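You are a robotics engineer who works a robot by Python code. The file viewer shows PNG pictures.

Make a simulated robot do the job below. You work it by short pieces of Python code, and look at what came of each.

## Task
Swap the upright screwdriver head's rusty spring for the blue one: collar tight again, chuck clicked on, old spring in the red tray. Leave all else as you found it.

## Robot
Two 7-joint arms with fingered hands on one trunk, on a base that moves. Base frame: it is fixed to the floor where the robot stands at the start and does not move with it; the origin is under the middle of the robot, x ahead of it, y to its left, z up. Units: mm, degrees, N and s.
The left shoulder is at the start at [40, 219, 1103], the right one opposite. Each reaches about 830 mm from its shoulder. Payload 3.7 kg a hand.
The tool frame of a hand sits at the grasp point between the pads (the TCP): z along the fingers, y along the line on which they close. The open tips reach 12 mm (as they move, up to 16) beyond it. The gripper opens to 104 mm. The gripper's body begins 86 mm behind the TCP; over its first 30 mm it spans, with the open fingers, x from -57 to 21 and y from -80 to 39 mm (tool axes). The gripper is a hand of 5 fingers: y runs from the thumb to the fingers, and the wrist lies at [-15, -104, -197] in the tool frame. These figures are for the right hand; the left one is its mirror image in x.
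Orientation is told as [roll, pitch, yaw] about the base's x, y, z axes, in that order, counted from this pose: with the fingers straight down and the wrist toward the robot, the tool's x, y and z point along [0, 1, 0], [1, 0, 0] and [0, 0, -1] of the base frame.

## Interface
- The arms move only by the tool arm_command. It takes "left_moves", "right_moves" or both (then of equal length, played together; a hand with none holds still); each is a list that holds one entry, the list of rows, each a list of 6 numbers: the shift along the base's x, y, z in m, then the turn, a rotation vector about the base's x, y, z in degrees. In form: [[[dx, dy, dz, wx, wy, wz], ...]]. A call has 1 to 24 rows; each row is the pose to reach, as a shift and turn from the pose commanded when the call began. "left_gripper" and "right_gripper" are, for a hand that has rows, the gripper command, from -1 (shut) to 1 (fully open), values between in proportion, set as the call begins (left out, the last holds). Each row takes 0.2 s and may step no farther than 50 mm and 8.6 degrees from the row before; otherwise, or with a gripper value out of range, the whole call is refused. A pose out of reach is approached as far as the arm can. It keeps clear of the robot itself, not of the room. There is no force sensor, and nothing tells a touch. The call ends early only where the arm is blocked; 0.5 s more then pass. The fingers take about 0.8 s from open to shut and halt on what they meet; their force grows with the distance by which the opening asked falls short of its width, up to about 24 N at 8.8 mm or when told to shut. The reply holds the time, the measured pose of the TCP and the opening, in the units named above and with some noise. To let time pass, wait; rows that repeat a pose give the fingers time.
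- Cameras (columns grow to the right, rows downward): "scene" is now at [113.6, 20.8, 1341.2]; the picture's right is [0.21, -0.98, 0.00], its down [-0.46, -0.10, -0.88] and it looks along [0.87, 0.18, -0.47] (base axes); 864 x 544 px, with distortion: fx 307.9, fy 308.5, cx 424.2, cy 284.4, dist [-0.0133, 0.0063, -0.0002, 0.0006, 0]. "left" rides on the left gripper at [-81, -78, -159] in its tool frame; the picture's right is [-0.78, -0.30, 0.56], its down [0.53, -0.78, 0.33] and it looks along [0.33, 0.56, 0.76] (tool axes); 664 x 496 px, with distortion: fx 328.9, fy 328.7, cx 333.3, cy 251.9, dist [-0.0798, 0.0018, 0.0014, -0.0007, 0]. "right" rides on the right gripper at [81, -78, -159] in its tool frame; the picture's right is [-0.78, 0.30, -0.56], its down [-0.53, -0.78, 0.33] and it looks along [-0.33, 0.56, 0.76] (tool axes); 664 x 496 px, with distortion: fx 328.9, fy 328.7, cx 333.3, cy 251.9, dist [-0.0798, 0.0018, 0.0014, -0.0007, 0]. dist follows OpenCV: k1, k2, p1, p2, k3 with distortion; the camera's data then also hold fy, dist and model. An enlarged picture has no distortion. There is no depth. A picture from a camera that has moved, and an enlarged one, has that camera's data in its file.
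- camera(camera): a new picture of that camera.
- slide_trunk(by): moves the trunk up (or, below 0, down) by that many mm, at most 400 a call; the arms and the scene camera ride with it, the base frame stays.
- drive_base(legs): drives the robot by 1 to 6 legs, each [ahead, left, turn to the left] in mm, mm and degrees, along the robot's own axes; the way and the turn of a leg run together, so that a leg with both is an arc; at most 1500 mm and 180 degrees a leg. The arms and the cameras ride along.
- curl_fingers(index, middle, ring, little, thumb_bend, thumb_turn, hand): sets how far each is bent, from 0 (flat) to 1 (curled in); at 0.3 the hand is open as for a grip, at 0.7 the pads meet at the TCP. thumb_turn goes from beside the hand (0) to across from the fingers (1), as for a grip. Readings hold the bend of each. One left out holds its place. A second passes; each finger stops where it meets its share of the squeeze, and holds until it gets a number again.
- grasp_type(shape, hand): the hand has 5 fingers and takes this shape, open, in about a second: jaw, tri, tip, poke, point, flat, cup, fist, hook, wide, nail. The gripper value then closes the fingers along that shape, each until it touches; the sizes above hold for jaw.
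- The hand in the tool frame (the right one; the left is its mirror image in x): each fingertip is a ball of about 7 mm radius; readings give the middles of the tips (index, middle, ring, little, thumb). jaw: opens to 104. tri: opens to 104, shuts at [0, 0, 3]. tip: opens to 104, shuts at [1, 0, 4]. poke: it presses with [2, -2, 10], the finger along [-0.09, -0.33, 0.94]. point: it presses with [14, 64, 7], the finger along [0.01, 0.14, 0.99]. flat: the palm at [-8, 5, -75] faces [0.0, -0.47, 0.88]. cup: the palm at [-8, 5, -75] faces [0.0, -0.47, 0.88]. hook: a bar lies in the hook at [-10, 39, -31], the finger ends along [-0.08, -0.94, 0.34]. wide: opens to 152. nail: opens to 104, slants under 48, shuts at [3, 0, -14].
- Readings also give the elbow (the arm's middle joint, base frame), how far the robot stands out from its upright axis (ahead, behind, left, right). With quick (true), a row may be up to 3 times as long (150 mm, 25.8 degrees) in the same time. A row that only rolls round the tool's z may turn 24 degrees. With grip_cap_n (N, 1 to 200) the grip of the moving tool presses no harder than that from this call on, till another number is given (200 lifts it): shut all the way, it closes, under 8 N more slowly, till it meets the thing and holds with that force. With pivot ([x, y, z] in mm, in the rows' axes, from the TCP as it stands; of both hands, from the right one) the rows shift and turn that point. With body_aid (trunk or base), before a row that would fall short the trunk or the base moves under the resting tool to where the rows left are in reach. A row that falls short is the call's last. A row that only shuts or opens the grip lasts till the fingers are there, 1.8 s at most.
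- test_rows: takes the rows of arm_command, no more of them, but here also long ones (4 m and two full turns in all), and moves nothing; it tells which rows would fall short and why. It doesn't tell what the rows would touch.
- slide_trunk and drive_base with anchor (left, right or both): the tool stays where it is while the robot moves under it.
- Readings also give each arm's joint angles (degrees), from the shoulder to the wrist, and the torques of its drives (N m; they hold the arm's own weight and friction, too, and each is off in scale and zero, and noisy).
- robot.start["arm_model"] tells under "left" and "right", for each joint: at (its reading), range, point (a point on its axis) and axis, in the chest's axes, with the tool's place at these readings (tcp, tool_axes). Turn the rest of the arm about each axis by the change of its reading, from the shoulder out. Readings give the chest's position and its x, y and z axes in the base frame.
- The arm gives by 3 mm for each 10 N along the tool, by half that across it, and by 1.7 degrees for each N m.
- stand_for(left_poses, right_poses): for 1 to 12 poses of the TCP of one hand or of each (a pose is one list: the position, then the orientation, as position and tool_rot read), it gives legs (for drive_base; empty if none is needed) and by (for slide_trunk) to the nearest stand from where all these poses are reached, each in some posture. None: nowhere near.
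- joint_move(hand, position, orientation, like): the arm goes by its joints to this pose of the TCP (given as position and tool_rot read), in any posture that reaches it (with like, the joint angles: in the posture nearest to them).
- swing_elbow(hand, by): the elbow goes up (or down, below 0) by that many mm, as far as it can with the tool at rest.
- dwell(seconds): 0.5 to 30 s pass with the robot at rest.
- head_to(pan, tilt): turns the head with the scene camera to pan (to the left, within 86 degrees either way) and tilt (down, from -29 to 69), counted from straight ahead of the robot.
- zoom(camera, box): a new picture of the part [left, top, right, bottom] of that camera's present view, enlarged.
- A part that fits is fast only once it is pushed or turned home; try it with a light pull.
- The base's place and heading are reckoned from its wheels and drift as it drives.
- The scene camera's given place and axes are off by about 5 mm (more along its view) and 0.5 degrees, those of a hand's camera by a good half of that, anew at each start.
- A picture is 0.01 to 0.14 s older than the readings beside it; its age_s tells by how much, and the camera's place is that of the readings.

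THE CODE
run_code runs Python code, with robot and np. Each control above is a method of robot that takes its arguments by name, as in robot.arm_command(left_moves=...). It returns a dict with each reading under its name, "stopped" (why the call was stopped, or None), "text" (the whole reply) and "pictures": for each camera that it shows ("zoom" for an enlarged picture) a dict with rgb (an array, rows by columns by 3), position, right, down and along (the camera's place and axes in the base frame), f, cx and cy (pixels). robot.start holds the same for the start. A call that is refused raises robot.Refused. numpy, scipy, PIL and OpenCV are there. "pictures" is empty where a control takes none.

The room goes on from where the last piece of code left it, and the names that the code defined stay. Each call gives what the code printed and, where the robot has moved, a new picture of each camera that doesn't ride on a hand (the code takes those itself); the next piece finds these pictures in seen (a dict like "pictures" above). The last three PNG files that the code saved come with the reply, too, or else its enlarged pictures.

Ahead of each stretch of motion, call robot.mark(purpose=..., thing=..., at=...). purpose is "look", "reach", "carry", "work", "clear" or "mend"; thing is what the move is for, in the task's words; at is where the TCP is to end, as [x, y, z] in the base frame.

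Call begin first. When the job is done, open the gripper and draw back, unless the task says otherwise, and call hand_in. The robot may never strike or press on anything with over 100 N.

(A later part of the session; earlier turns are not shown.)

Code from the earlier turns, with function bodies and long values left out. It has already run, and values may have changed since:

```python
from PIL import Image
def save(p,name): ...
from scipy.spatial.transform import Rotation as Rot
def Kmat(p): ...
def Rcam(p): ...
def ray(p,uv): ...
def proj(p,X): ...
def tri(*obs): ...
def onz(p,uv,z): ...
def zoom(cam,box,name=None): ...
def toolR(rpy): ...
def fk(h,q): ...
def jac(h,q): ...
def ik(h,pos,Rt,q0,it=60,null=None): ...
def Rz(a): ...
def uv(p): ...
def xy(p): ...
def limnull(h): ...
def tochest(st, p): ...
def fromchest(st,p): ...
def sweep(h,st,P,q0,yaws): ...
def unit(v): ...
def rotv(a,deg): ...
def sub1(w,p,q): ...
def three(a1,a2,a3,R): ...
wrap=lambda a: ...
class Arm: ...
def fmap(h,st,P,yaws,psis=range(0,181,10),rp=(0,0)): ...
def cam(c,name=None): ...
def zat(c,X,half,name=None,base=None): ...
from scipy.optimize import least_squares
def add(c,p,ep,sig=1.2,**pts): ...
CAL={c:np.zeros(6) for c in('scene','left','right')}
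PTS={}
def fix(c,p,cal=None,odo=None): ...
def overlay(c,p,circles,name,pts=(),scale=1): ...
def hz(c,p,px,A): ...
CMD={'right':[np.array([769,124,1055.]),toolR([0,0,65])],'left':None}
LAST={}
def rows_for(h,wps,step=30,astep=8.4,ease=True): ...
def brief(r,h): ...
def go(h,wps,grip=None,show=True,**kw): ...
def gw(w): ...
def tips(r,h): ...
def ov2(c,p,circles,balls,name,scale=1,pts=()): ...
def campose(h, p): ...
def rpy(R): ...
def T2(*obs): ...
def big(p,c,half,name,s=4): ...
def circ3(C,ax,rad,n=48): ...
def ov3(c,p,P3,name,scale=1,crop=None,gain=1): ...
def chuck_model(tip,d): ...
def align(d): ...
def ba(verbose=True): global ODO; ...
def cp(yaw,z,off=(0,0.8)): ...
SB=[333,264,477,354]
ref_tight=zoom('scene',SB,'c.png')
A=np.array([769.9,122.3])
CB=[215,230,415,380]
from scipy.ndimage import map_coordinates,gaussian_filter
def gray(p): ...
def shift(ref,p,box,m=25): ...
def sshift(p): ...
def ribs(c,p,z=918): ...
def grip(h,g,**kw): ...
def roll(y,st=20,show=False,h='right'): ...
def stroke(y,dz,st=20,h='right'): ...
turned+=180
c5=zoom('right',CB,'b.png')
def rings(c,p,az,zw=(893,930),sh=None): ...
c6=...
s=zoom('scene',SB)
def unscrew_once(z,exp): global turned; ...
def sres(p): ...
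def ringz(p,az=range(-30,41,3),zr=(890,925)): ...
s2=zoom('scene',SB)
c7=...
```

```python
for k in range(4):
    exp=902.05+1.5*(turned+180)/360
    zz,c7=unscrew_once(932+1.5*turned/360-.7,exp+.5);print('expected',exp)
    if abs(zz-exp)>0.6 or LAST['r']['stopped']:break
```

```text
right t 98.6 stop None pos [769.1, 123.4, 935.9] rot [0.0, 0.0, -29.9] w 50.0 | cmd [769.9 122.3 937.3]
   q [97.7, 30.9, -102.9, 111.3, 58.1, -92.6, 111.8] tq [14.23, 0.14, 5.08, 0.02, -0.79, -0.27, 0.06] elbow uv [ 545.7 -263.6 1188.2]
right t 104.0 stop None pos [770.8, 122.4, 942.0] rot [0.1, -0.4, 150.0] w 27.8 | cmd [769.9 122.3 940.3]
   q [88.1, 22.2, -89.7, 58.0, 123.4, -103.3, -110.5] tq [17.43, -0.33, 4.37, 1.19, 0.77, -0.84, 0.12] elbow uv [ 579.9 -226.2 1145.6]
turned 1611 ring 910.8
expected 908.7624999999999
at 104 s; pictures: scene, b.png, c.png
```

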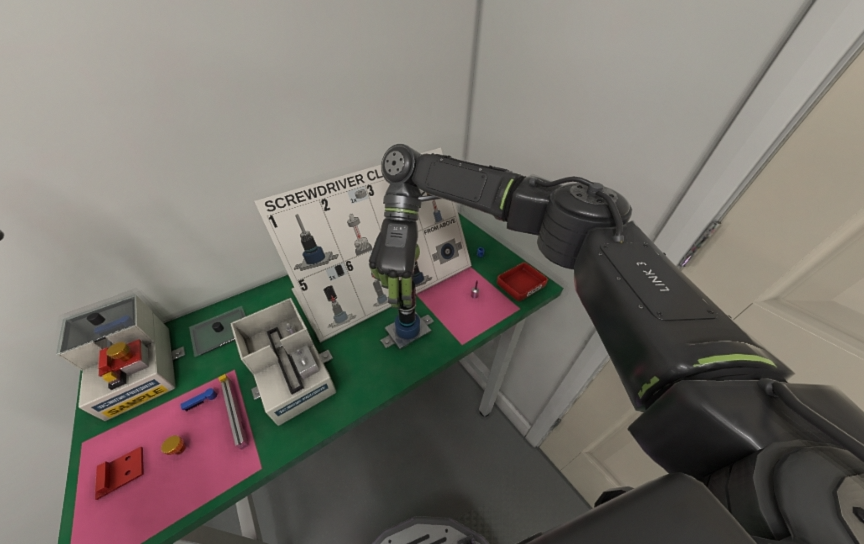

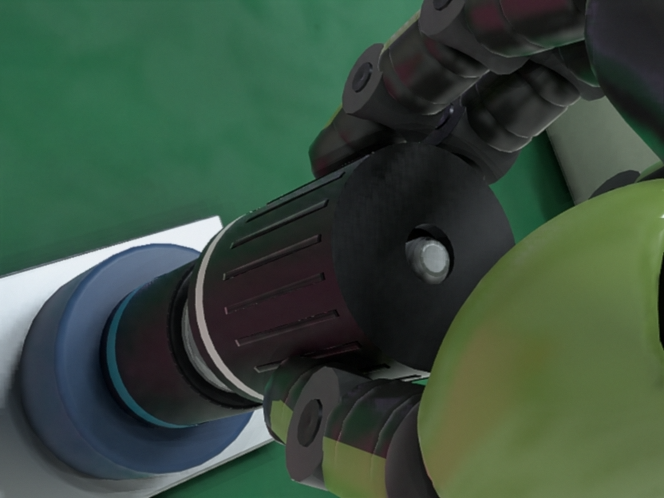

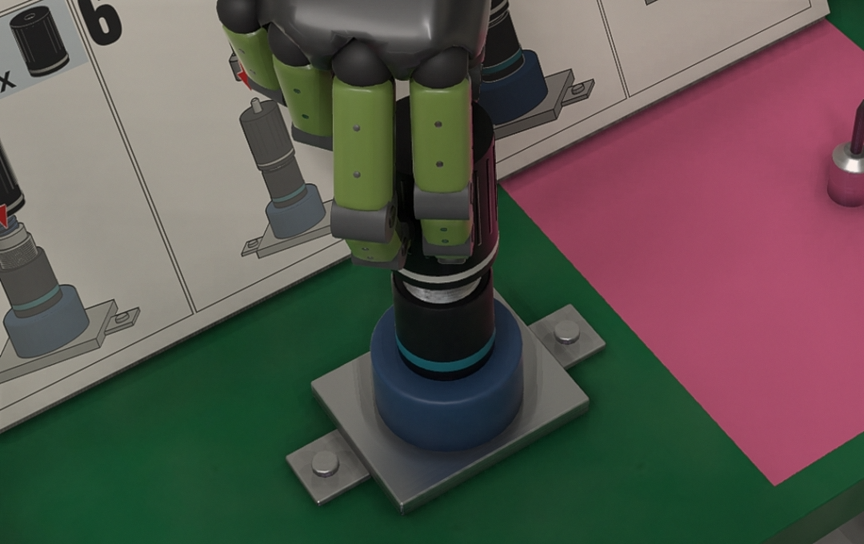

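```python
col_free=c7
W=[([*A,955],None,7),([*A,1003],[0,0,125],10)]
rows,_=rows_for('right',W);t=robot.test_rows(right_moves=[rows])['text'];print(t)
robot.mark(purpose='carry',thing='collar',at=[*A,1003])
if t.startswith('every'):
    r=go('right',W);print(r['right_fingertips'])
    c8=zoom('right',CB,'b.png');s8=zoom('scene',[333,240,477,330],'c.png')
```

```text
every row is in reach
right fingertips at the last pose, as now bent (base frame): [[750.0, 134.0, 999.0], [766.0, 145.0, 999.0], [793.0, 133.0, 1069.0], [803.0, 139.0, 1073.0], [782.0, 104.0, 1001.0]]
right t 106.3 stop None pos [769.7, 122.8, 1004.4] rot [0.2, -0.1, 125.0] w 29.4 | cmd [ 769.9  122.3 1003. ]
   q [93.7, 30.9, -88.0, 68.5, 128.6, -92.4, -85.0] tq [16.47, -0.89, 5.35, -0.04, 0.67, -0.09, 0.06] elbow uv [ 548.8 -262.7 1179.1]
[[9.1, 21.6, 4.5], [-9.5, 22.4, 3.1], [-24.9, -3.7, -66.5], [-36.4, -4.7, -69.8], [-0.4, -21.7, 1.6]]
at 106 s; pictures: scene, b.png, c.png
```

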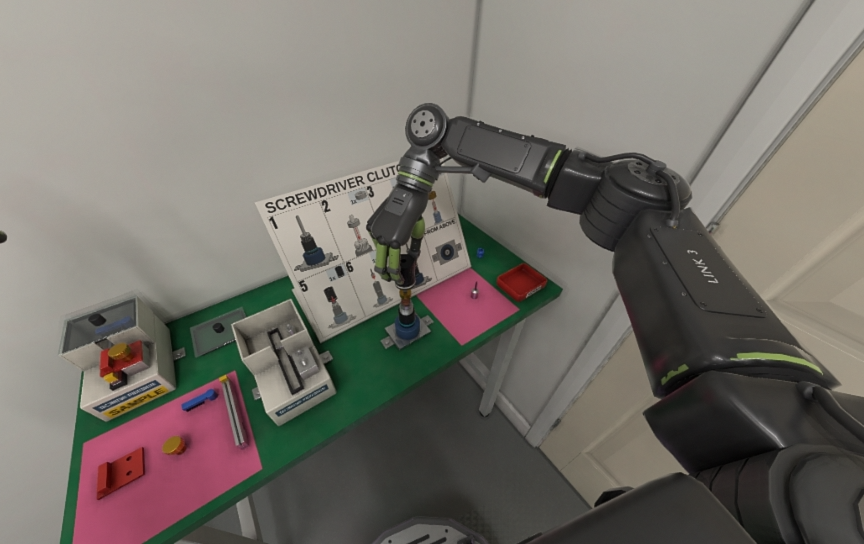

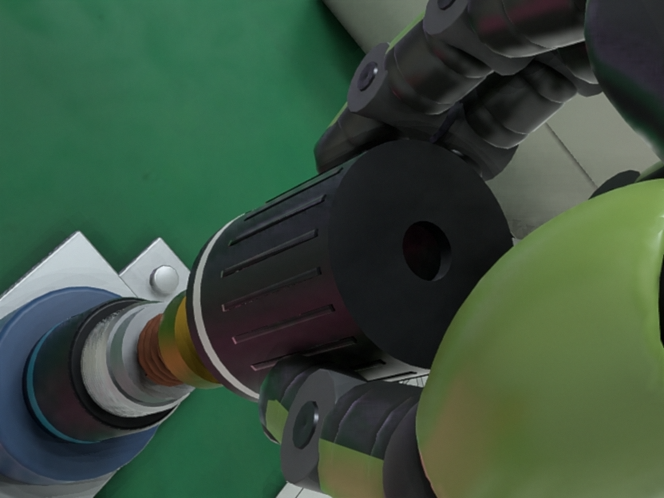

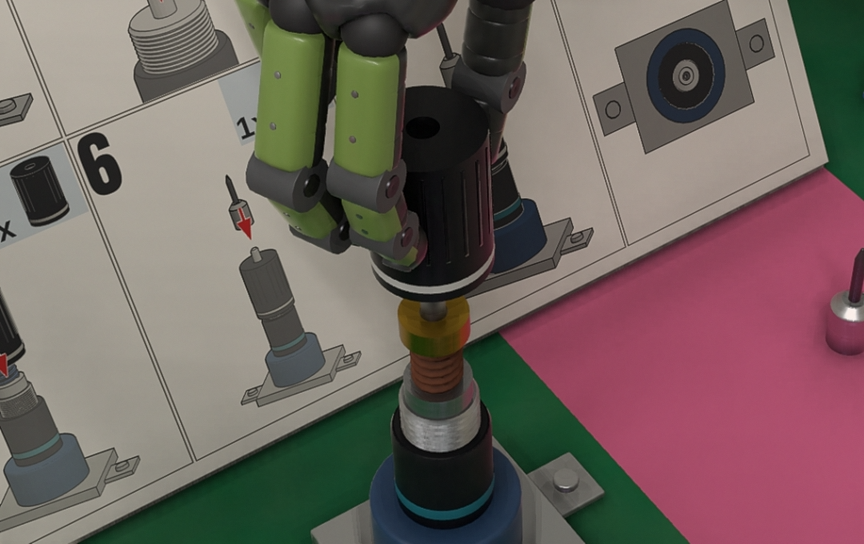

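```python
def cyl_fit(views,circles,x0,verbose=True):
    # views: (cam,pic,{circle name:[px,...]}); circles: name->(offset along axis,radius); x=(top centre xyz, tilt x, tilt y)
    def res(x):
        d=unit([x[3],x[4],1]);r=[]
        for c,p,D in views:
            f=fix(c,p)
            for n,us in D.items():
                off,rad=circles[n];C=x[:3]+d*off
                for u in us:
                    o,v=ray(f,u);X=o+v*((C-o)@d)/(v@d)
                    if rad==0:r+=list(X-C)
                    else:r.append(np.linalg.norm(X-C)-rad)
        return np.r_[r,x[3]*2,x[4]*2]
    s=least_squares(res,np.r_[x0,0,0]);
    if verbose:print(s.x[:3],'tilt deg',np.degrees(s.x[3:]),'rms',np.sqrt(np.mean(s.fun**2)).round(2))
    return s.x[:3],unit([*s.x[3:],1])
top=T2(('right',c8,(426,250)),('scene',s8,(423,127)));print(top)
def collar_model(t,d): return [circ3(t,d,18.8),circ3(t,d,4.7,20),circ3(t-d*47,d,18.9),circ3(t-d*51,d,18.8)]
M=collar_model(top[0],np.array([0,0,1.]))
ov3('scene',s8,M,'a.png',2,(300,50,600,400),1.5);ov3('right',c8,M,'b.png',1.5,None,1.5)
```

```text
(array([ 769.8,  122.2, 1024. ]), [0.4, 0.4])
at 106 s; pictures: a.png, b.png
```

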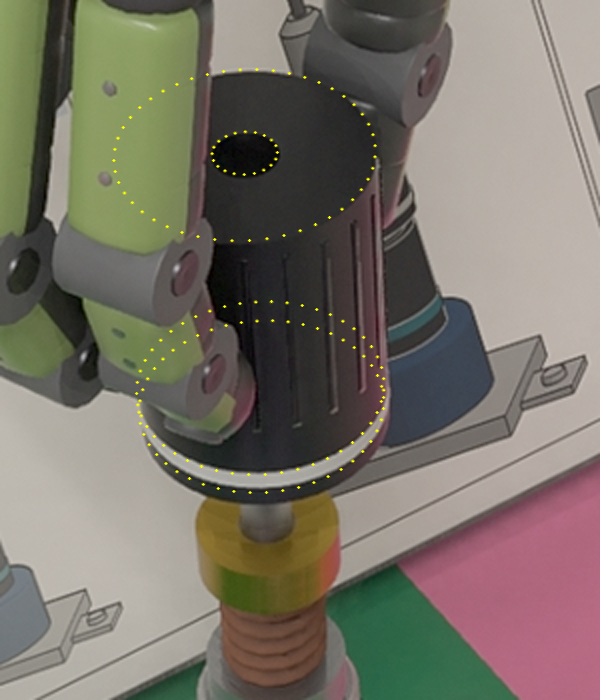

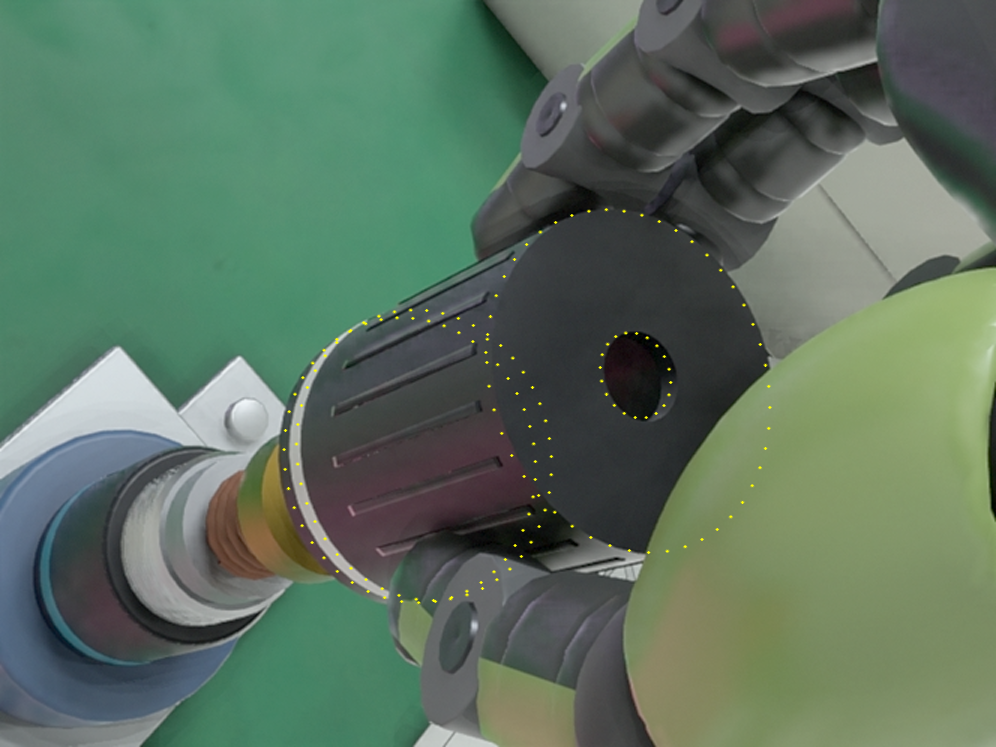

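```python
print(r['left_position'],r['left_tool_rot'],r['left_joint angles'])
CMD['left']=[np.array([724.5,569.5,1181.5]),toolR([0,0.15,-0.1])]
from scipy.interpolate import CubicSpline
from scipy.spatial.transform import Slerp
def curve(h,vias,rot,n,ease=0.6,rwin=(0,1)):
    """smooth path from the commanded pose through vias in n rows"""
    p0,Ra=CMD[h];P=np.array([p0]+[np.array(v,float) for v in vias]);d=np.r_[0,np.cumsum(np.linalg.norm(np.diff(P,axis=0),axis=1))]
    from scipy.interpolate import PchipInterpolator
    cs=PchipInterpolator(d/d[-1],P);Rb=Ra if rot is None else (toolR(rot) if np.ndim(rot)==1 else rot)
    rv=Rot.from_matrix(Rb@Ra.T).as_rotvec();W=[]
    for i in range(1,n+1):
        t=i/n;s=(1-ease)*t+ease*(3*t*t-2*t**3);a=np.clip((t-rwin[0])/(rwin[1]-rwin[0]),0,1)
        W.append((cs(s),Rot.from_rotvec(rv*a).as_matrix()@Ra,1e3,1e3))
    return W
def chk(rows):
    a=np.vstack([np.zeros(6),rows]);return round(np.linalg.norm(np.diff(a[:,:3],axis=0),axis=1).max()*1000,1),round(max(np.degrees((Rot.from_rotvec(np.radians(y[3:]))*Rot.from_rotvec(np.radians(x[3:])).inv()).magnitude()) for x,y in zip(a[:-1],a[1:])),1)
def go2(WL,WR,gl=None,gr=None,test=False,**kw):
    rl,el=rows_for('left',WL);rr,er=rows_for('right',WR);a=dict(left_moves=[rl],right_moves=[rr])
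    if test: print(len(rl),len(rr),chk(rl),chk(rr),robot.test_rows(**a)['text']);return
    if gl is not None:a['left_gripper']=float(gl)
    if gr is not None:a['right_gripper']=float(gr)
    r=robot.arm_command(**a,**kw);CMD['left']=el;CMD['right']=er;LAST['r']=r;brief(r,'left');brief(r,'right')
    if r['stopped']:print(r['text'])
    return r
def tiltR(yaw,t): return toolR([0,0,yaw])@Rot.from_euler('x',t,degrees=True).as_matrix()
print(rpy(tiltR(65,4.3)),rpy(tiltR(65,-4.3)))
PCO=xy([760,-187,0])[:2]
WR=curve('right',[xy([775,-120,1003]),xy([764,-178,950]),[*PCO,890],[*PCO,858]],[0,0,90],15)
RL=tiltR(-85,-2);print((RL@[0,10,0]))
WL=curve('left',[[750,330,1090],[768,160,1015],[*A,992]],RL,15)
go2(WL,WR,test=True)
for a,b in zip(WL,WR):print(a[0],b[0],round(np.linalg.norm(a[0]-b[0])))
```

```text
[724.8, 569.3, 1180.9] [0.0, 0.2, -0.1] [91.1, 62.5, -45.1, 108.2, 78.4, -106.1, 37.8]
[-0.   4.3 65. ] [ 0.  -4.3 65. ]
[  0.9 -10.    0.3]
15 15 (np.float64(42.3), np.float64(5.7)) (np.float64(21.3), np.float64(2.3)) every row is in reach
left fingertips at the last pose, as now bent (base frame): [[767.0, 63.0, 992.0], [784.0, 64.0, 991.0], [801.0, 64.0, 995.0], [816.0, 69.0, 1014.0], [763.0, 180.0, 989.0]]
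right fingertips at the last pose, as now bent (base frame): [[773.0, 33.0, 854.0], [791.0, 33.0, 854.0], [808.0, 7.0, 924.0], [820.0, 6.0, 928.0], [782.0, -11.0, 856.0]]
[ 726.2  553.7 1176. ] [ 772.1  114.5 1003. ] 474
[ 728.5  531.7 1168.1] [ 775.1  103.9 1003. ] 461
[ 731.5  504.3 1158.1] [ 778.2   91.3 1003. ] 444
[ 734.8  472.6 1146.3] [ 780.4   77.9 1003. ] 422
[ 738.6  437.6 1133. ] [781.7  62.9 998.5] 400
[ 742.5  400.4 1118.4] [782.9  46.9 987.3] 379
[ 746.6  361.8 1103. ] [783.7  32.4 971.7] 356
[ 750.8  322.9 1087.1] [784.2  22.3 955. ] 330
[ 755.2  284.3 1071.3] [784.   17.3 939.2] 299
[ 759.6  247.3 1055.9] [783.4  13.5 921.6] 271
[ 763.4  212.9 1040.9] [782.8  11.3 904.2] 244
[ 766.3  182.4 1026.5] [782.6  10.6 888.8] 221
[ 768.2  156.6 1013.2] [782.6  10.6 875.9] 201
[ 769.3  136.4 1001.1] [782.6  10.6 865.5] 185
[769.9 122.3 992. ] [782.6  10.6 858. ] 175
at 106 s; pictures: scene
```

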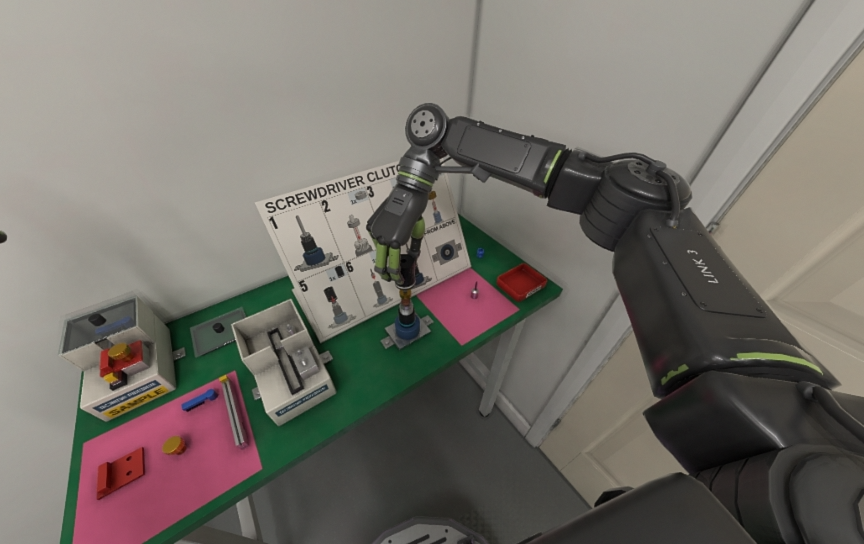

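```python
robot.mark(purpose='carry',thing='collar',at=[*PCO,851.5])
r=robot.grasp_type(shape='tri',hand='left')
WL=curve('left',[[750,400,1110],[768,255,1030]],RL,15)
r=go2(WL,WR,gl=gw(46))
r=go('right',[([*PCO,851],None,3.5)])
c9=zoom('right',CB,'b.png');s9=zat('scene',[*(A+PCO)/2,880],50,'a.png')
l1=cam('left');zl1=zat('left',[*A,890],95,'c.png',l1)
```

```text
left t 111.3 stop None pos [765.2, 254.5, 1031.0] rot [-0.3, -2.2, -84.8] w 46.9 | cmd [ 768.  255. 1030.]
   q [75.0, 22.7, -54.0, 87.7, 90.8, -83.3, -24.9] tq [17.5, 0.1, 5.71, 2.72, 0.34, 0.67, 0.03] elbow uv [ 733.2  403.7 1090.7]
right t 111.3 stop None pos [782.9, 11.5, 856.5] rot [-0.1, 0.2, 90.1] w 30.0 | cmd [782.6  10.6 858. ]
   q [79.8, 50.3, -92.7, 76.5, 122.3, -64.6, -75.5] tq [14.74, 0.73, 5.93, 0.75, 0.56, 0.13, 0.1] elbow uv [ 463.1 -329.5 1118. ]
right t 112.2 stop None pos [783.0, 10.9, 851.7] rot [-0.2, 0.1, 90.0] w 29.6 | cmd [782.6  10.6 851. ]
   q [79.1, 50.1, -92.5, 76.1, 122.2, -64.2, -76.0] tq [13.29, 0.18, 4.34, 0.82, 0.45, -0.08, 0.11] elbow uv [ 463.3 -331.1 1111.8]
at 112 s; pictures: scene, b.png, a.png, c.png
```

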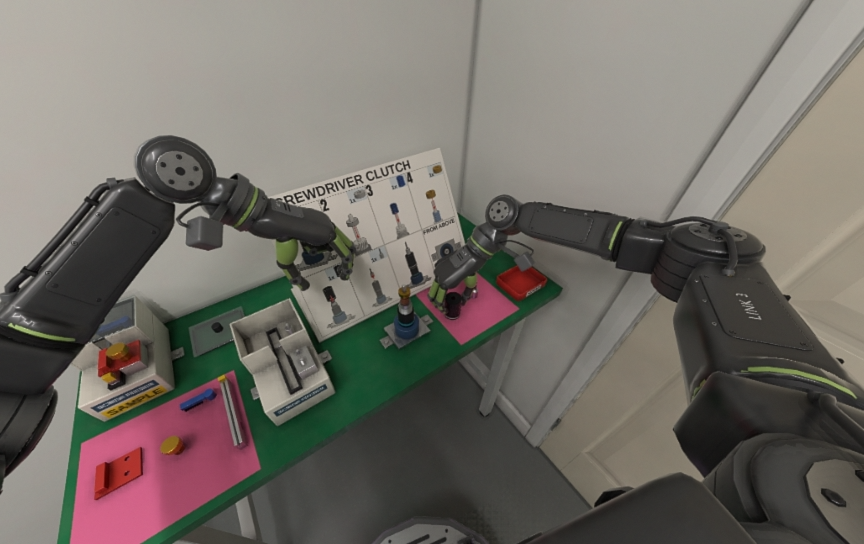

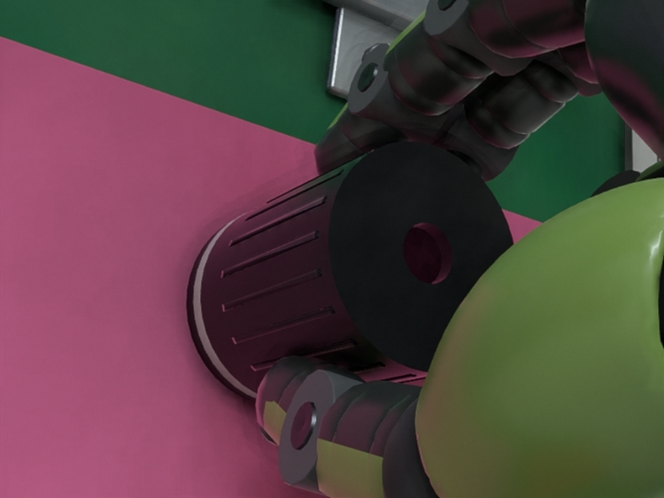

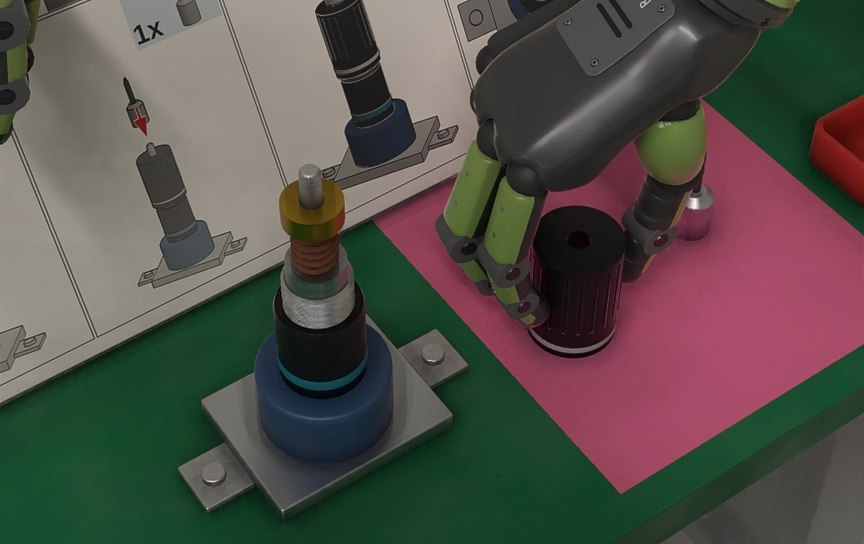

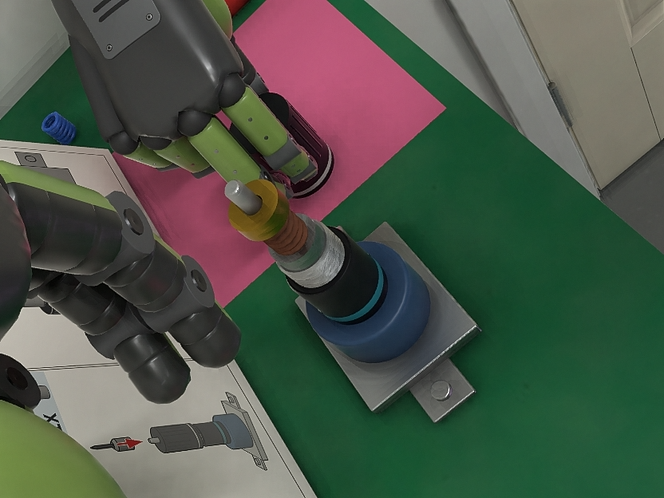

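```python
add('left',zl1,1,shaft=(233,188),bL=(440,390),pBL=(374,410),pFL=(478,326),pFR=(385,222),tLB=(436,421),mFL=(446,107),spr=(52,122))
add('scene',s9,1,shaft=(309,170),bL=(214,472),bR=(433,352),pBL=(201,401),pFR=(453,415),tLB=(178,468),tRF=(468,363),mFL=(621,493))
ba()
A=(PTS['tip'][:2]+PTS['shaft'][:2])/2;print(A)
Z=np.array([0,0,1.])
def stack(): return [circ3([*A,z],Z,rad,n) for z,rad,n in[(960.3,3.9,16),(947,10.5,36),(938,10.5,36),(917,7.7,24),(917,11.5,36),(908,11.5,36)]]
s10=zat('scene',[*A,925],45);zl2=zat('left',[*A,925],42)
ov3('scene',s10,stack(),'a.png',3,(340,150,520,400),1.3);ov3('left',zl2,stack(),'b.png',1.5,None,1.3)
```

```text
cost 31.22747944404854 107 {'scene': array([-3.42, -0.8 , -1.74,  0.18,  0.29, -0.  ]), 'left': array([ 2.11, -3.1 , -0.02,  0.  ,  0.04, -0.31]), 'right': array([ 2.24, -0.21,  1.69, -0.13, -0.11,  0.01])} [-2.52  0.65 -0.14]
bL [757.3 172.6 824.3] [0.5 0.5 1.9]
bR [783.2  72.1 824.3] [0.5 0.5 1.9]
mFL [697.3  25.8 819.2] [0.5 0.5 1.8]
mFR [ 741.2 -142.9  819.2] [0.8 0.8 1.8]
pBL [791.  168.5 826.2] [0.5 0.5 1.9]
pFL [730.  152.9 826.2] [0.5 0.5 1.9]
pFR [750.   76.  826.2] [0.5 0.5 1.9]
shaft [770.  122.4 961.8] [0.5 0.5 1.8]
spr [ 945.6 -143.4  840.7] [1.8 1.2 2.4]
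tBR [1190.8 -172.9  815.5] [24.7  4.3 13.2]
tLB [766.  184.7 821.7] [0.5 0.5 1.9]
tRF [774.6  59.7 821.7] [0.5 0.5 1.9]
tip [ 770.2  122.2 1005.1] [0.5 0.5 1.8]
[]
[770.1 122.3]
at 112 s; pictures: a.png, b.png
```

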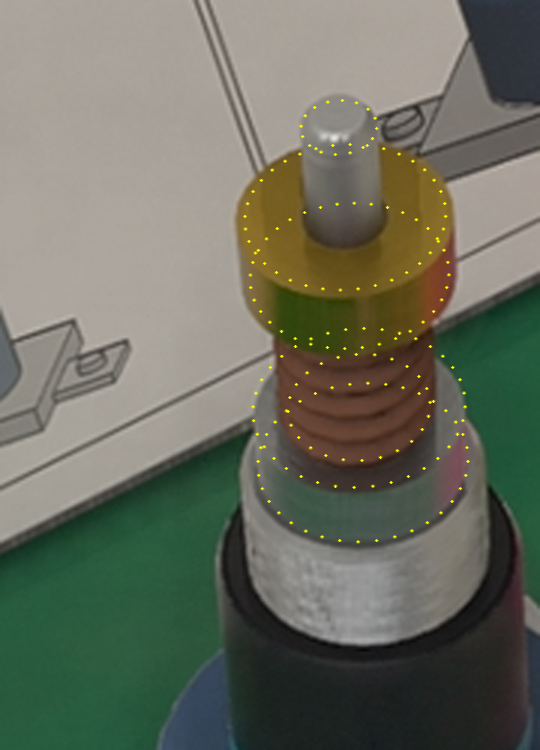

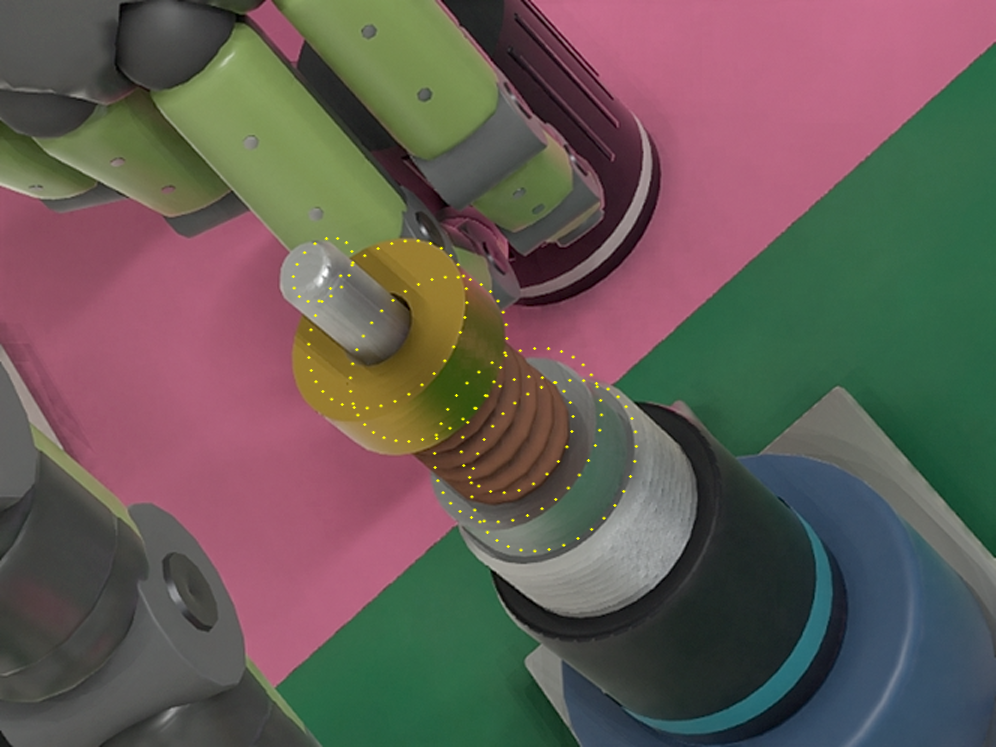

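```python
robot.mark(purpose='clear',thing='collar',at=[*PCO,895])
r=grip('right',gw(50))
c10=zoom('right',CB)
Cw=np.array([*A,942.8]);TW=Cw-RL@[0,1.15,3.6];print(TW)
robot.mark(purpose='reach',thing='brass washer',at=[float(a) for a in TW])
WR=curve('right',[[*PCO,895],[783,-8,935],[783,-35,975]],[0,0,65],12,rwin=(.3,1))
WL=curve('left',[[770,175,1003],[TW[0]+1.5,TW[1]+4,984],TW+[1.5,0,22],TW+[1.5,0,0]],None,12)
go2(WL,WR,test=True)
for a,b in zip(WL,WR):print(a[0],b[0],round(np.linalg.norm(a[0]-b[0])))
r=go2(WL,WR,gr=gw(40))
print(r['left_fingertips'])
l3=cam('left');LB=[264,250,424,370];zl3=zoom('left',[240,215,480,395],'b.png');s11=zat('scene',[*A,925],45,'a.png');r11=cam('right');zr11=zat('right',[*A,925],60,'c.png',r11)
```

```text
[770.  123.6 946.4]
12 12 (np.float64(21.1), np.float64(0.0)) (np.float64(15.4), np.float64(3.0)) every row is in reach
left fingertips at the last pose, as now bent (base frame): [[763.0, 92.0, 945.0], [780.0, 94.0, 946.0], [794.0, 134.0, 1002.0], [806.0, 136.0, 1008.0], [767.0, 154.0, 943.0]]
right fingertips at the last pose, as now bent (base frame): [[788.0, -2.0, 971.0], [805.0, -9.0, 971.0], [803.0, -51.0, 1032.0], [813.0, -58.0, 1038.0], [768.0, -64.0, 972.0]]
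[ 768.2  247.5 1027.7] [782.6  10.6 857.4] 292
[ 768.4  236.5 1024.3] [782.6  10.6 866.6] 276
[ 768.7  222.9 1019.8] [782.6  10.6 877.9] 256
[ 769.1  207.2 1014.5] [782.6  10.6 890.6] 233
[ 769.6  190.3 1008.6] [782.6   9.2 903.9] 210
[ 770.1  172.7 1002.2] [782.8   2.8 917.4] 190
[770.8 152.4 996.4] [783.   -5.3 930.4] 171
[771.4 134.7 990. ] [783.  -12.4 942.6] 155
[771.5 126.  980.6] [783.  -19.3 953.6] 148
[771.5 123.6 965.7] [783.  -25.7 962.9] 150
[771.5 123.6 954.3] [783.  -31.2 970.1] 156
[771.5 123.6 946.4] [783. -35. 975.] 162
left t 117.3 stop None pos [768.3, 123.4, 947.3] rot [-0.1, -2.1, -84.9] w 46.9 | cmd [771.5 123.6 946.4]
   q [70.5, 5.0, -63.1, 74.7, 79.1, -71.3, -24.2] tq [17.16, -1.9, 5.56, 3.41, 0.3, 0.74, -0.02] elbow uv [ 719.7  306.3 1062.3]
right t 117.3 stop None pos [783.6, -34.5, 975.3] rot [-0.3, -0.1, 64.9] w 40.8 | cmd [783. -35. 975.]
   q [92.2, 63.0, -90.5, 89.5, 115.6, -63.0, -44.3] tq [12.73, -0.98, 6.08, 0.13, 0.4, 0.43, 0.06] elbow uv [ 399.4 -358.1 1170.7]
[[-9.0, 30.7, 3.8], [8.0, 29.9, 2.8], [25.1, -7.0, -55.1], [37.2, -8.2, -61.1], [-0.2, -30.6, 2.9]]
at 117 s; pictures: scene, b.png, a.png, c.png
```

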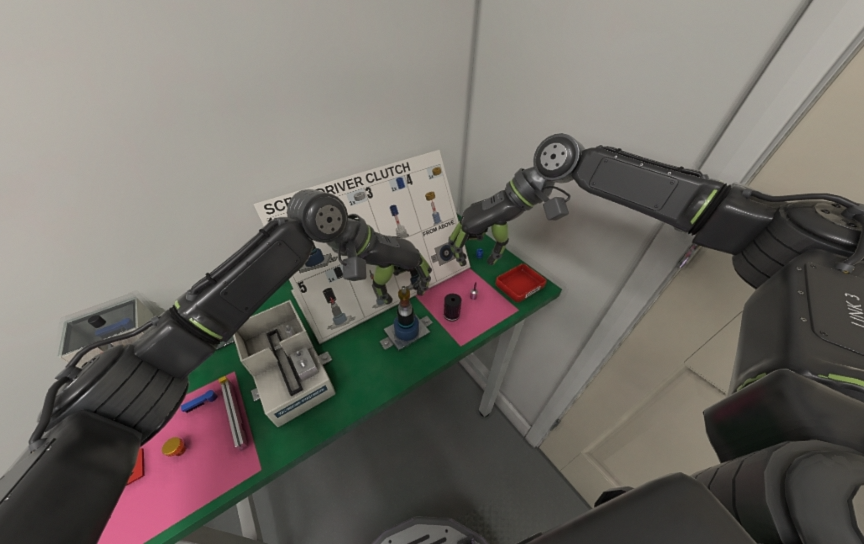

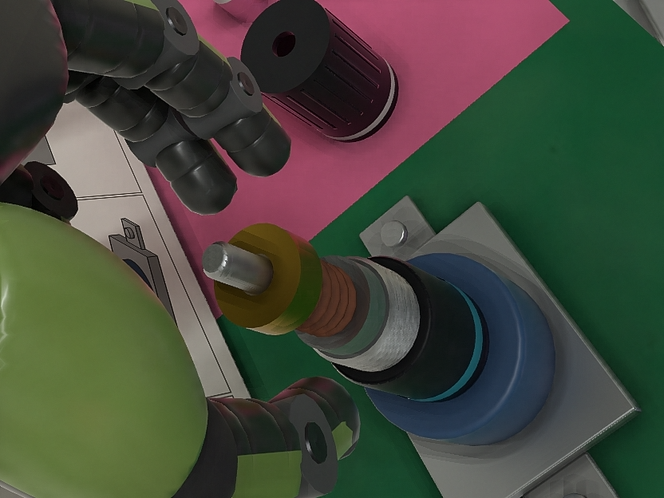

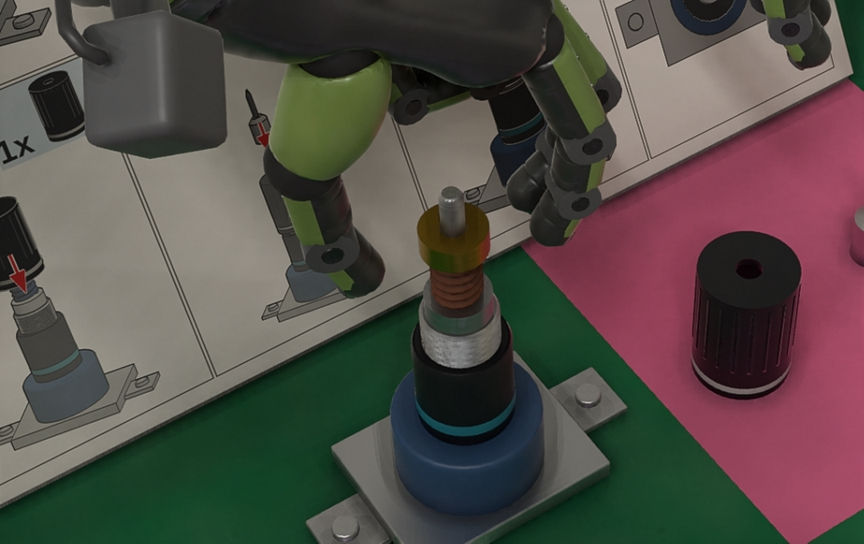

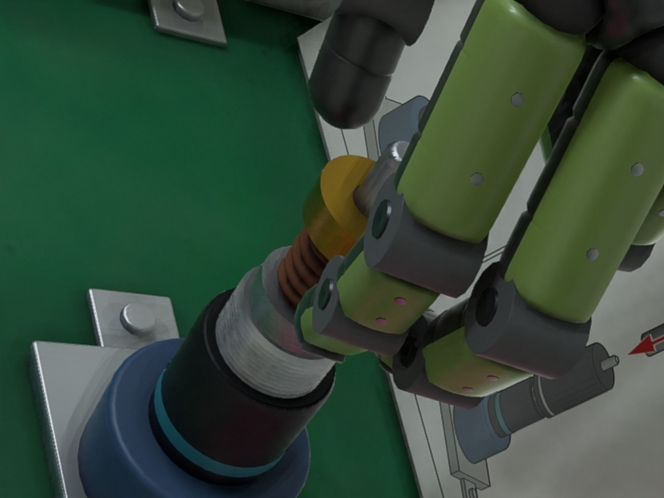

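```python
add('left',zl3,1,shaft=(213,257),bR=(394,233),pFR=(479,203),pFL=(637,409),tRF=(406,196),mFL=(570,20))
add('right',zr11,1,bL=(139,317),pFL=(33,343),tLF=(87,289)) if False else None
ba(False)
with np.printoptions(precision=2):print(CAL,PTS['shaft'])
Pl,Rl=campose('left',l3);print(Pl,rpy(Rl),r['left_position'])
T=tips(r,'left')[[0,1,4]]
Cs=[(*A,947.3,11.3),(*A,938,11.3)]
ov2('scene',s11,Cs,T,'a.png');ov2('left',zl3,Cs,T,'b.png',1.3);ov2('right',zr11,Cs,T,'c.png',1.3)
```

```text
{'scene': array([-3.52, -1.02, -1.82,  0.2 ,  0.28, -0.02]), 'left': array([ 2.44, -2.62,  0.2 , -0.07,  0.1 , -0.3 ]), 'right': array([ 2.28, -0.32,  1.58, -0.12, -0.11,  0.  ])} [770.11 122.44 962.02]
[770.4 123.7 946.1] [ -0.   -2.1 -85.1] [768.3, 123.4, 947.3]
at 117 s; pictures: a.png, b.png, c.png
```

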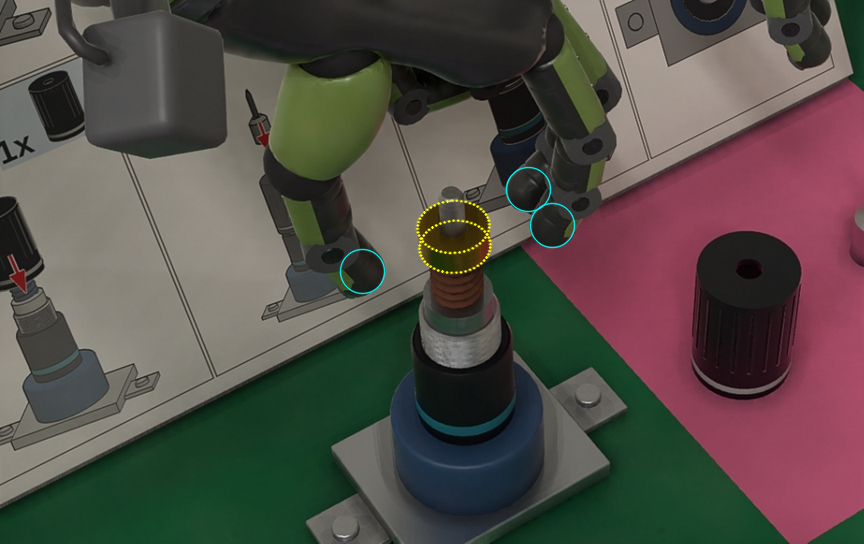

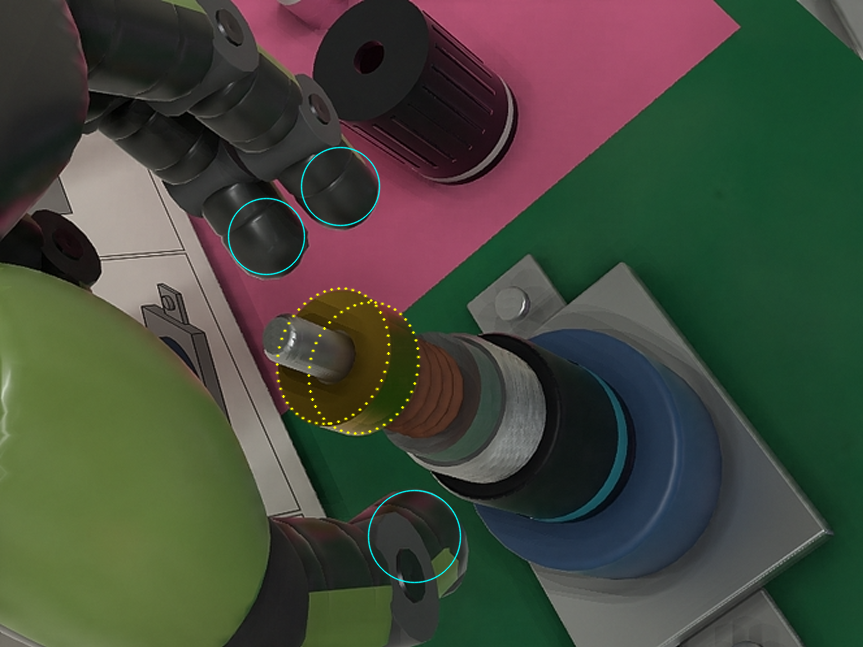

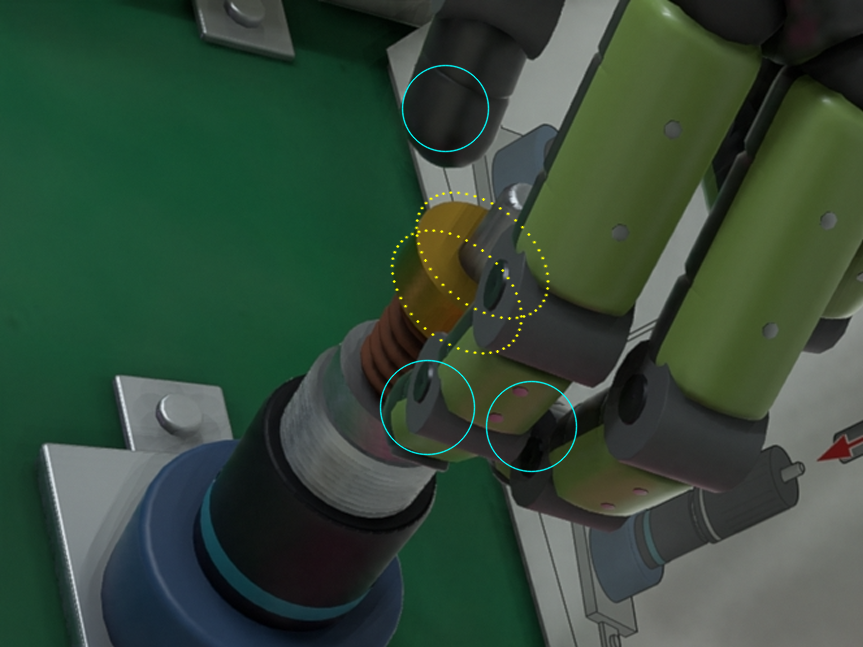

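```python
PW=np.array([772.0,123.6,946.4])
r=go('left',[(PW,None),(PW,None),(PW,None),(PW,None),(PW,None),(PW,None)],grip=-1,grip_cap_n=8)
print(r['left_fingertips'])
w_on=zoom('left',LB,'b.png');s12=zat('scene',[*A,925],45,'a.png');print(campose('left',cam('left'))[0])
```

```text
left t 120.8 stop None pos [770.3, 124.0, 946.2] rot [-0.1, -2.1, -84.9] w 16.0 | cmd [772.  123.6 946.4]
   q [70.5, 4.9, -63.1, 74.3, 79.2, -71.2, -24.4] tq [17.26, -1.44, 5.31, 3.63, 0.17, 0.61, 0.0] elbow uv [ 720.2  304.9 1063.9]
[[-9.2, 13.0, 4.1], [8.0, 12.6, 3.8], [25.6, -4.9, -64.6], [37.0, -5.7, -69.8], [-1.2, -17.7, 3.5]]
[771.7 122.5 945.3]
at 121 s; pictures: scene, b.png, a.png
```

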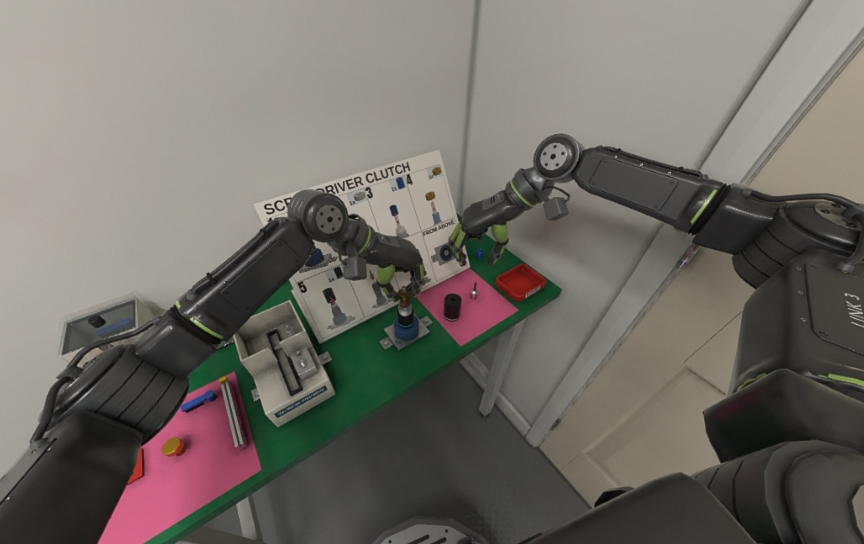

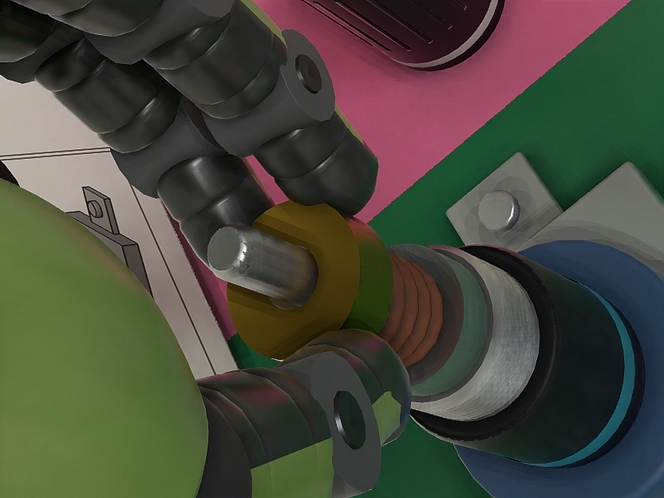

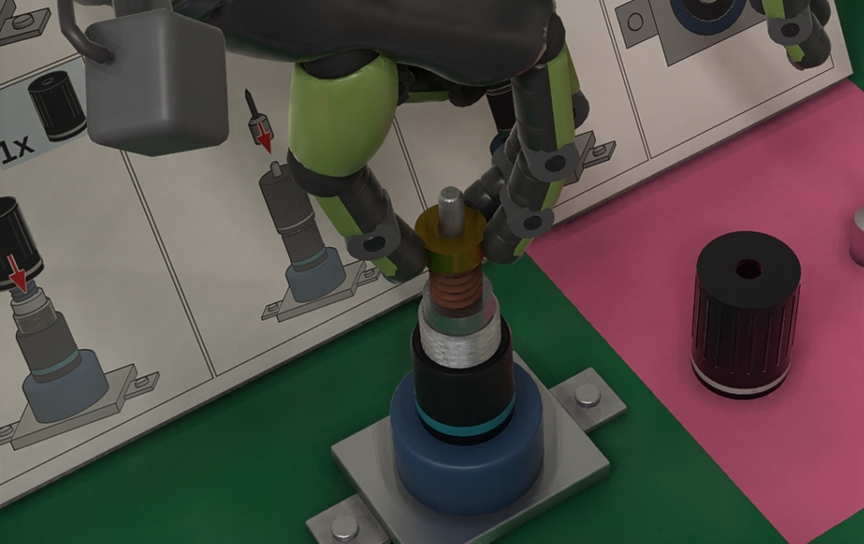

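```python
robot.mark(purpose='carry',thing='brass washer',at=[772,123.6,977])
r=go('left',[(PW+[0,0,30],None,5)]);print(r['left_fingertips'])
w_up=zoom('left',LB,'b.png');ws_up=zat('scene',[*A,925],45,'a.png');wr_up=zat('right',[*A,955],45,'c.png')
```

```text
left t 122.4 stop None pos [769.2, 123.1, 976.3] rot [-0.1, -2.1, -84.9] w 16.5 | cmd [772.  123.6 976.4]
   q [73.3, 4.4, -61.5, 74.5, 80.4, -73.9, -22.8] tq [17.76, -1.9, 5.5, 3.33, 0.29, 0.72, -0.08] elbow uv [ 721.8  301.6 1082.4]
[[-7.1, 10.9, 3.3], [8.0, 12.6, 3.8], [26.6, -5.2, -66.2], [37.0, -5.7, -69.8], [-0.6, -17.9, 2.3]]
at 122 s; pictures: scene, b.png, a.png, c.png
```

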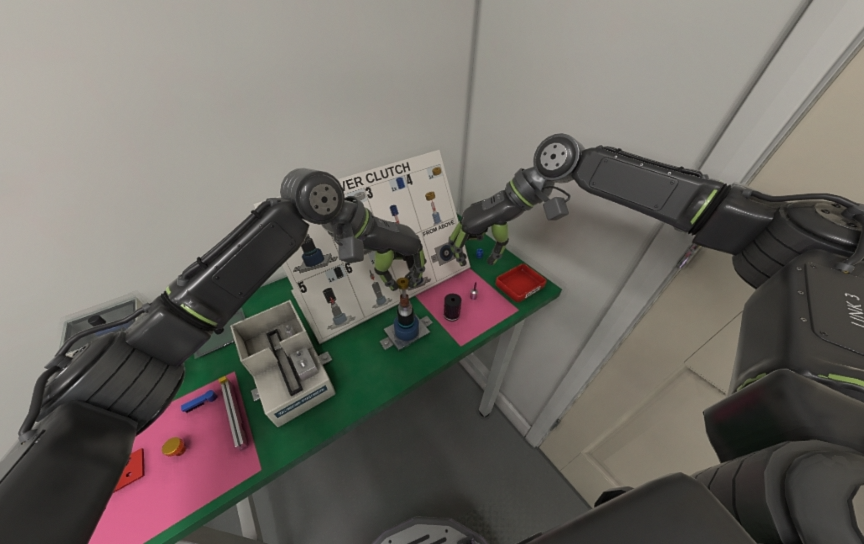

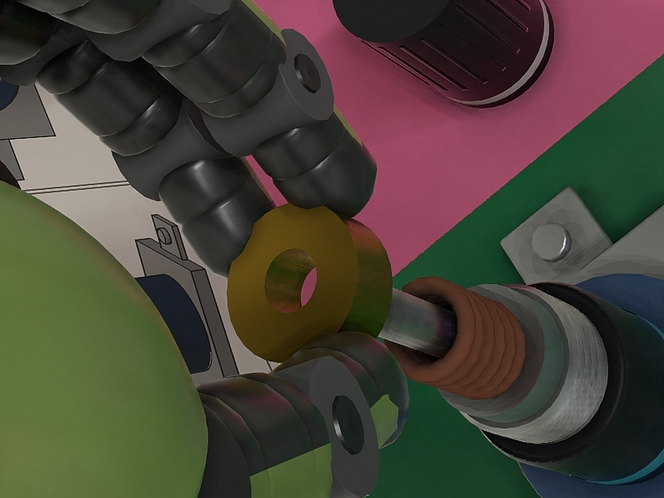

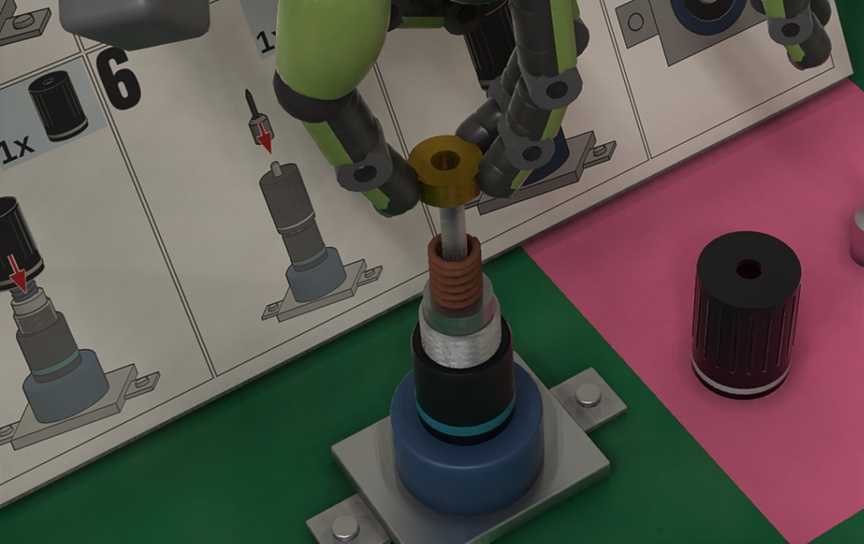

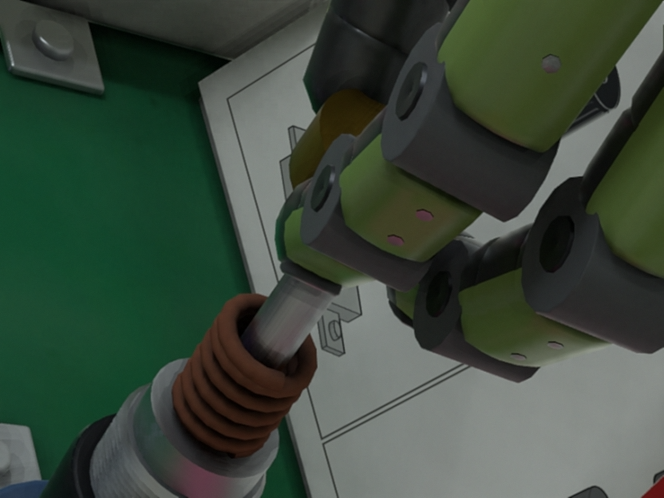

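```python
RS=tiltR(65,-2);TS=np.array([*A,930.5])-RS@[0,1.2,3.7];print(TS)
robot.mark(purpose='reach',thing='rusty spring',at=[float(a) for a in TS])
LW=np.array([745,265,1015.])
WL=curve('left',[[770,150,988],[755,230,1008],LW],None,7)+[(LW,None)]*5
WR=curve('right',[[778,40,984],[TS[0]+.5,TS[1]-8,984],TS+[0,0,40],TS+[0,0,20],TS],RS,12)
go2(WL,WR,test=True)
for a,b in zip(WL,WR):print(a[0],b[0],round(np.linalg.norm(a[0]-b[0])))
```

```text
[769.6 121.1 934.2]
12 12 (np.float64(27.9), np.float64(0.0)) (np.float64(23.2), np.float64(0.2)) every row is in reach
left fingertips at the last pose, as now bent (base frame): [[736.0, 251.0, 1013.0], [753.0, 252.0, 1013.0], [769.0, 274.0, 1082.0], [780.0, 276.0, 1086.0], [742.0, 282.0, 1014.0]]
right fingertips at the last pose, as now bent (base frame): [[773.0, 149.0, 931.0], [789.0, 142.0, 931.0], [788.0, 102.0, 989.0], [797.0, 96.0, 996.0], [758.0, 97.0, 930.0]]
[771.3 135.9 982.3] [782.6 -26.  976.6] 162
[769.4 155.6 989.8] [781.8 -12.8 978.9] 169
[765.6 180.4 996.8] [780.8   3.7 981.4] 178
[ 760.2  207.1 1003. ] [779.4  22.8 983.3] 186
[ 754.5  232.  1008.4] [777.7  43.5 984. ] 191
[ 749.   252.2 1012.6] [775.2  66.6 984. ] 190
[ 745.  265. 1015.] [772.5  89.5 984. ] 180
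[ 745.  265. 1015.] [770.4 108.7 984. ] 161
[ 745.  265. 1015.] [769.6 121.1 973.4] 152
[ 745.  265. 1015.] [769.6 121.1 956.6] 157
[ 745.  265. 1015.] [769.6 121.1 943.3] 163
[ 745.  265. 1015.] [769.6 121.1 934.2] 167
at 122 s; pictures: scene
```

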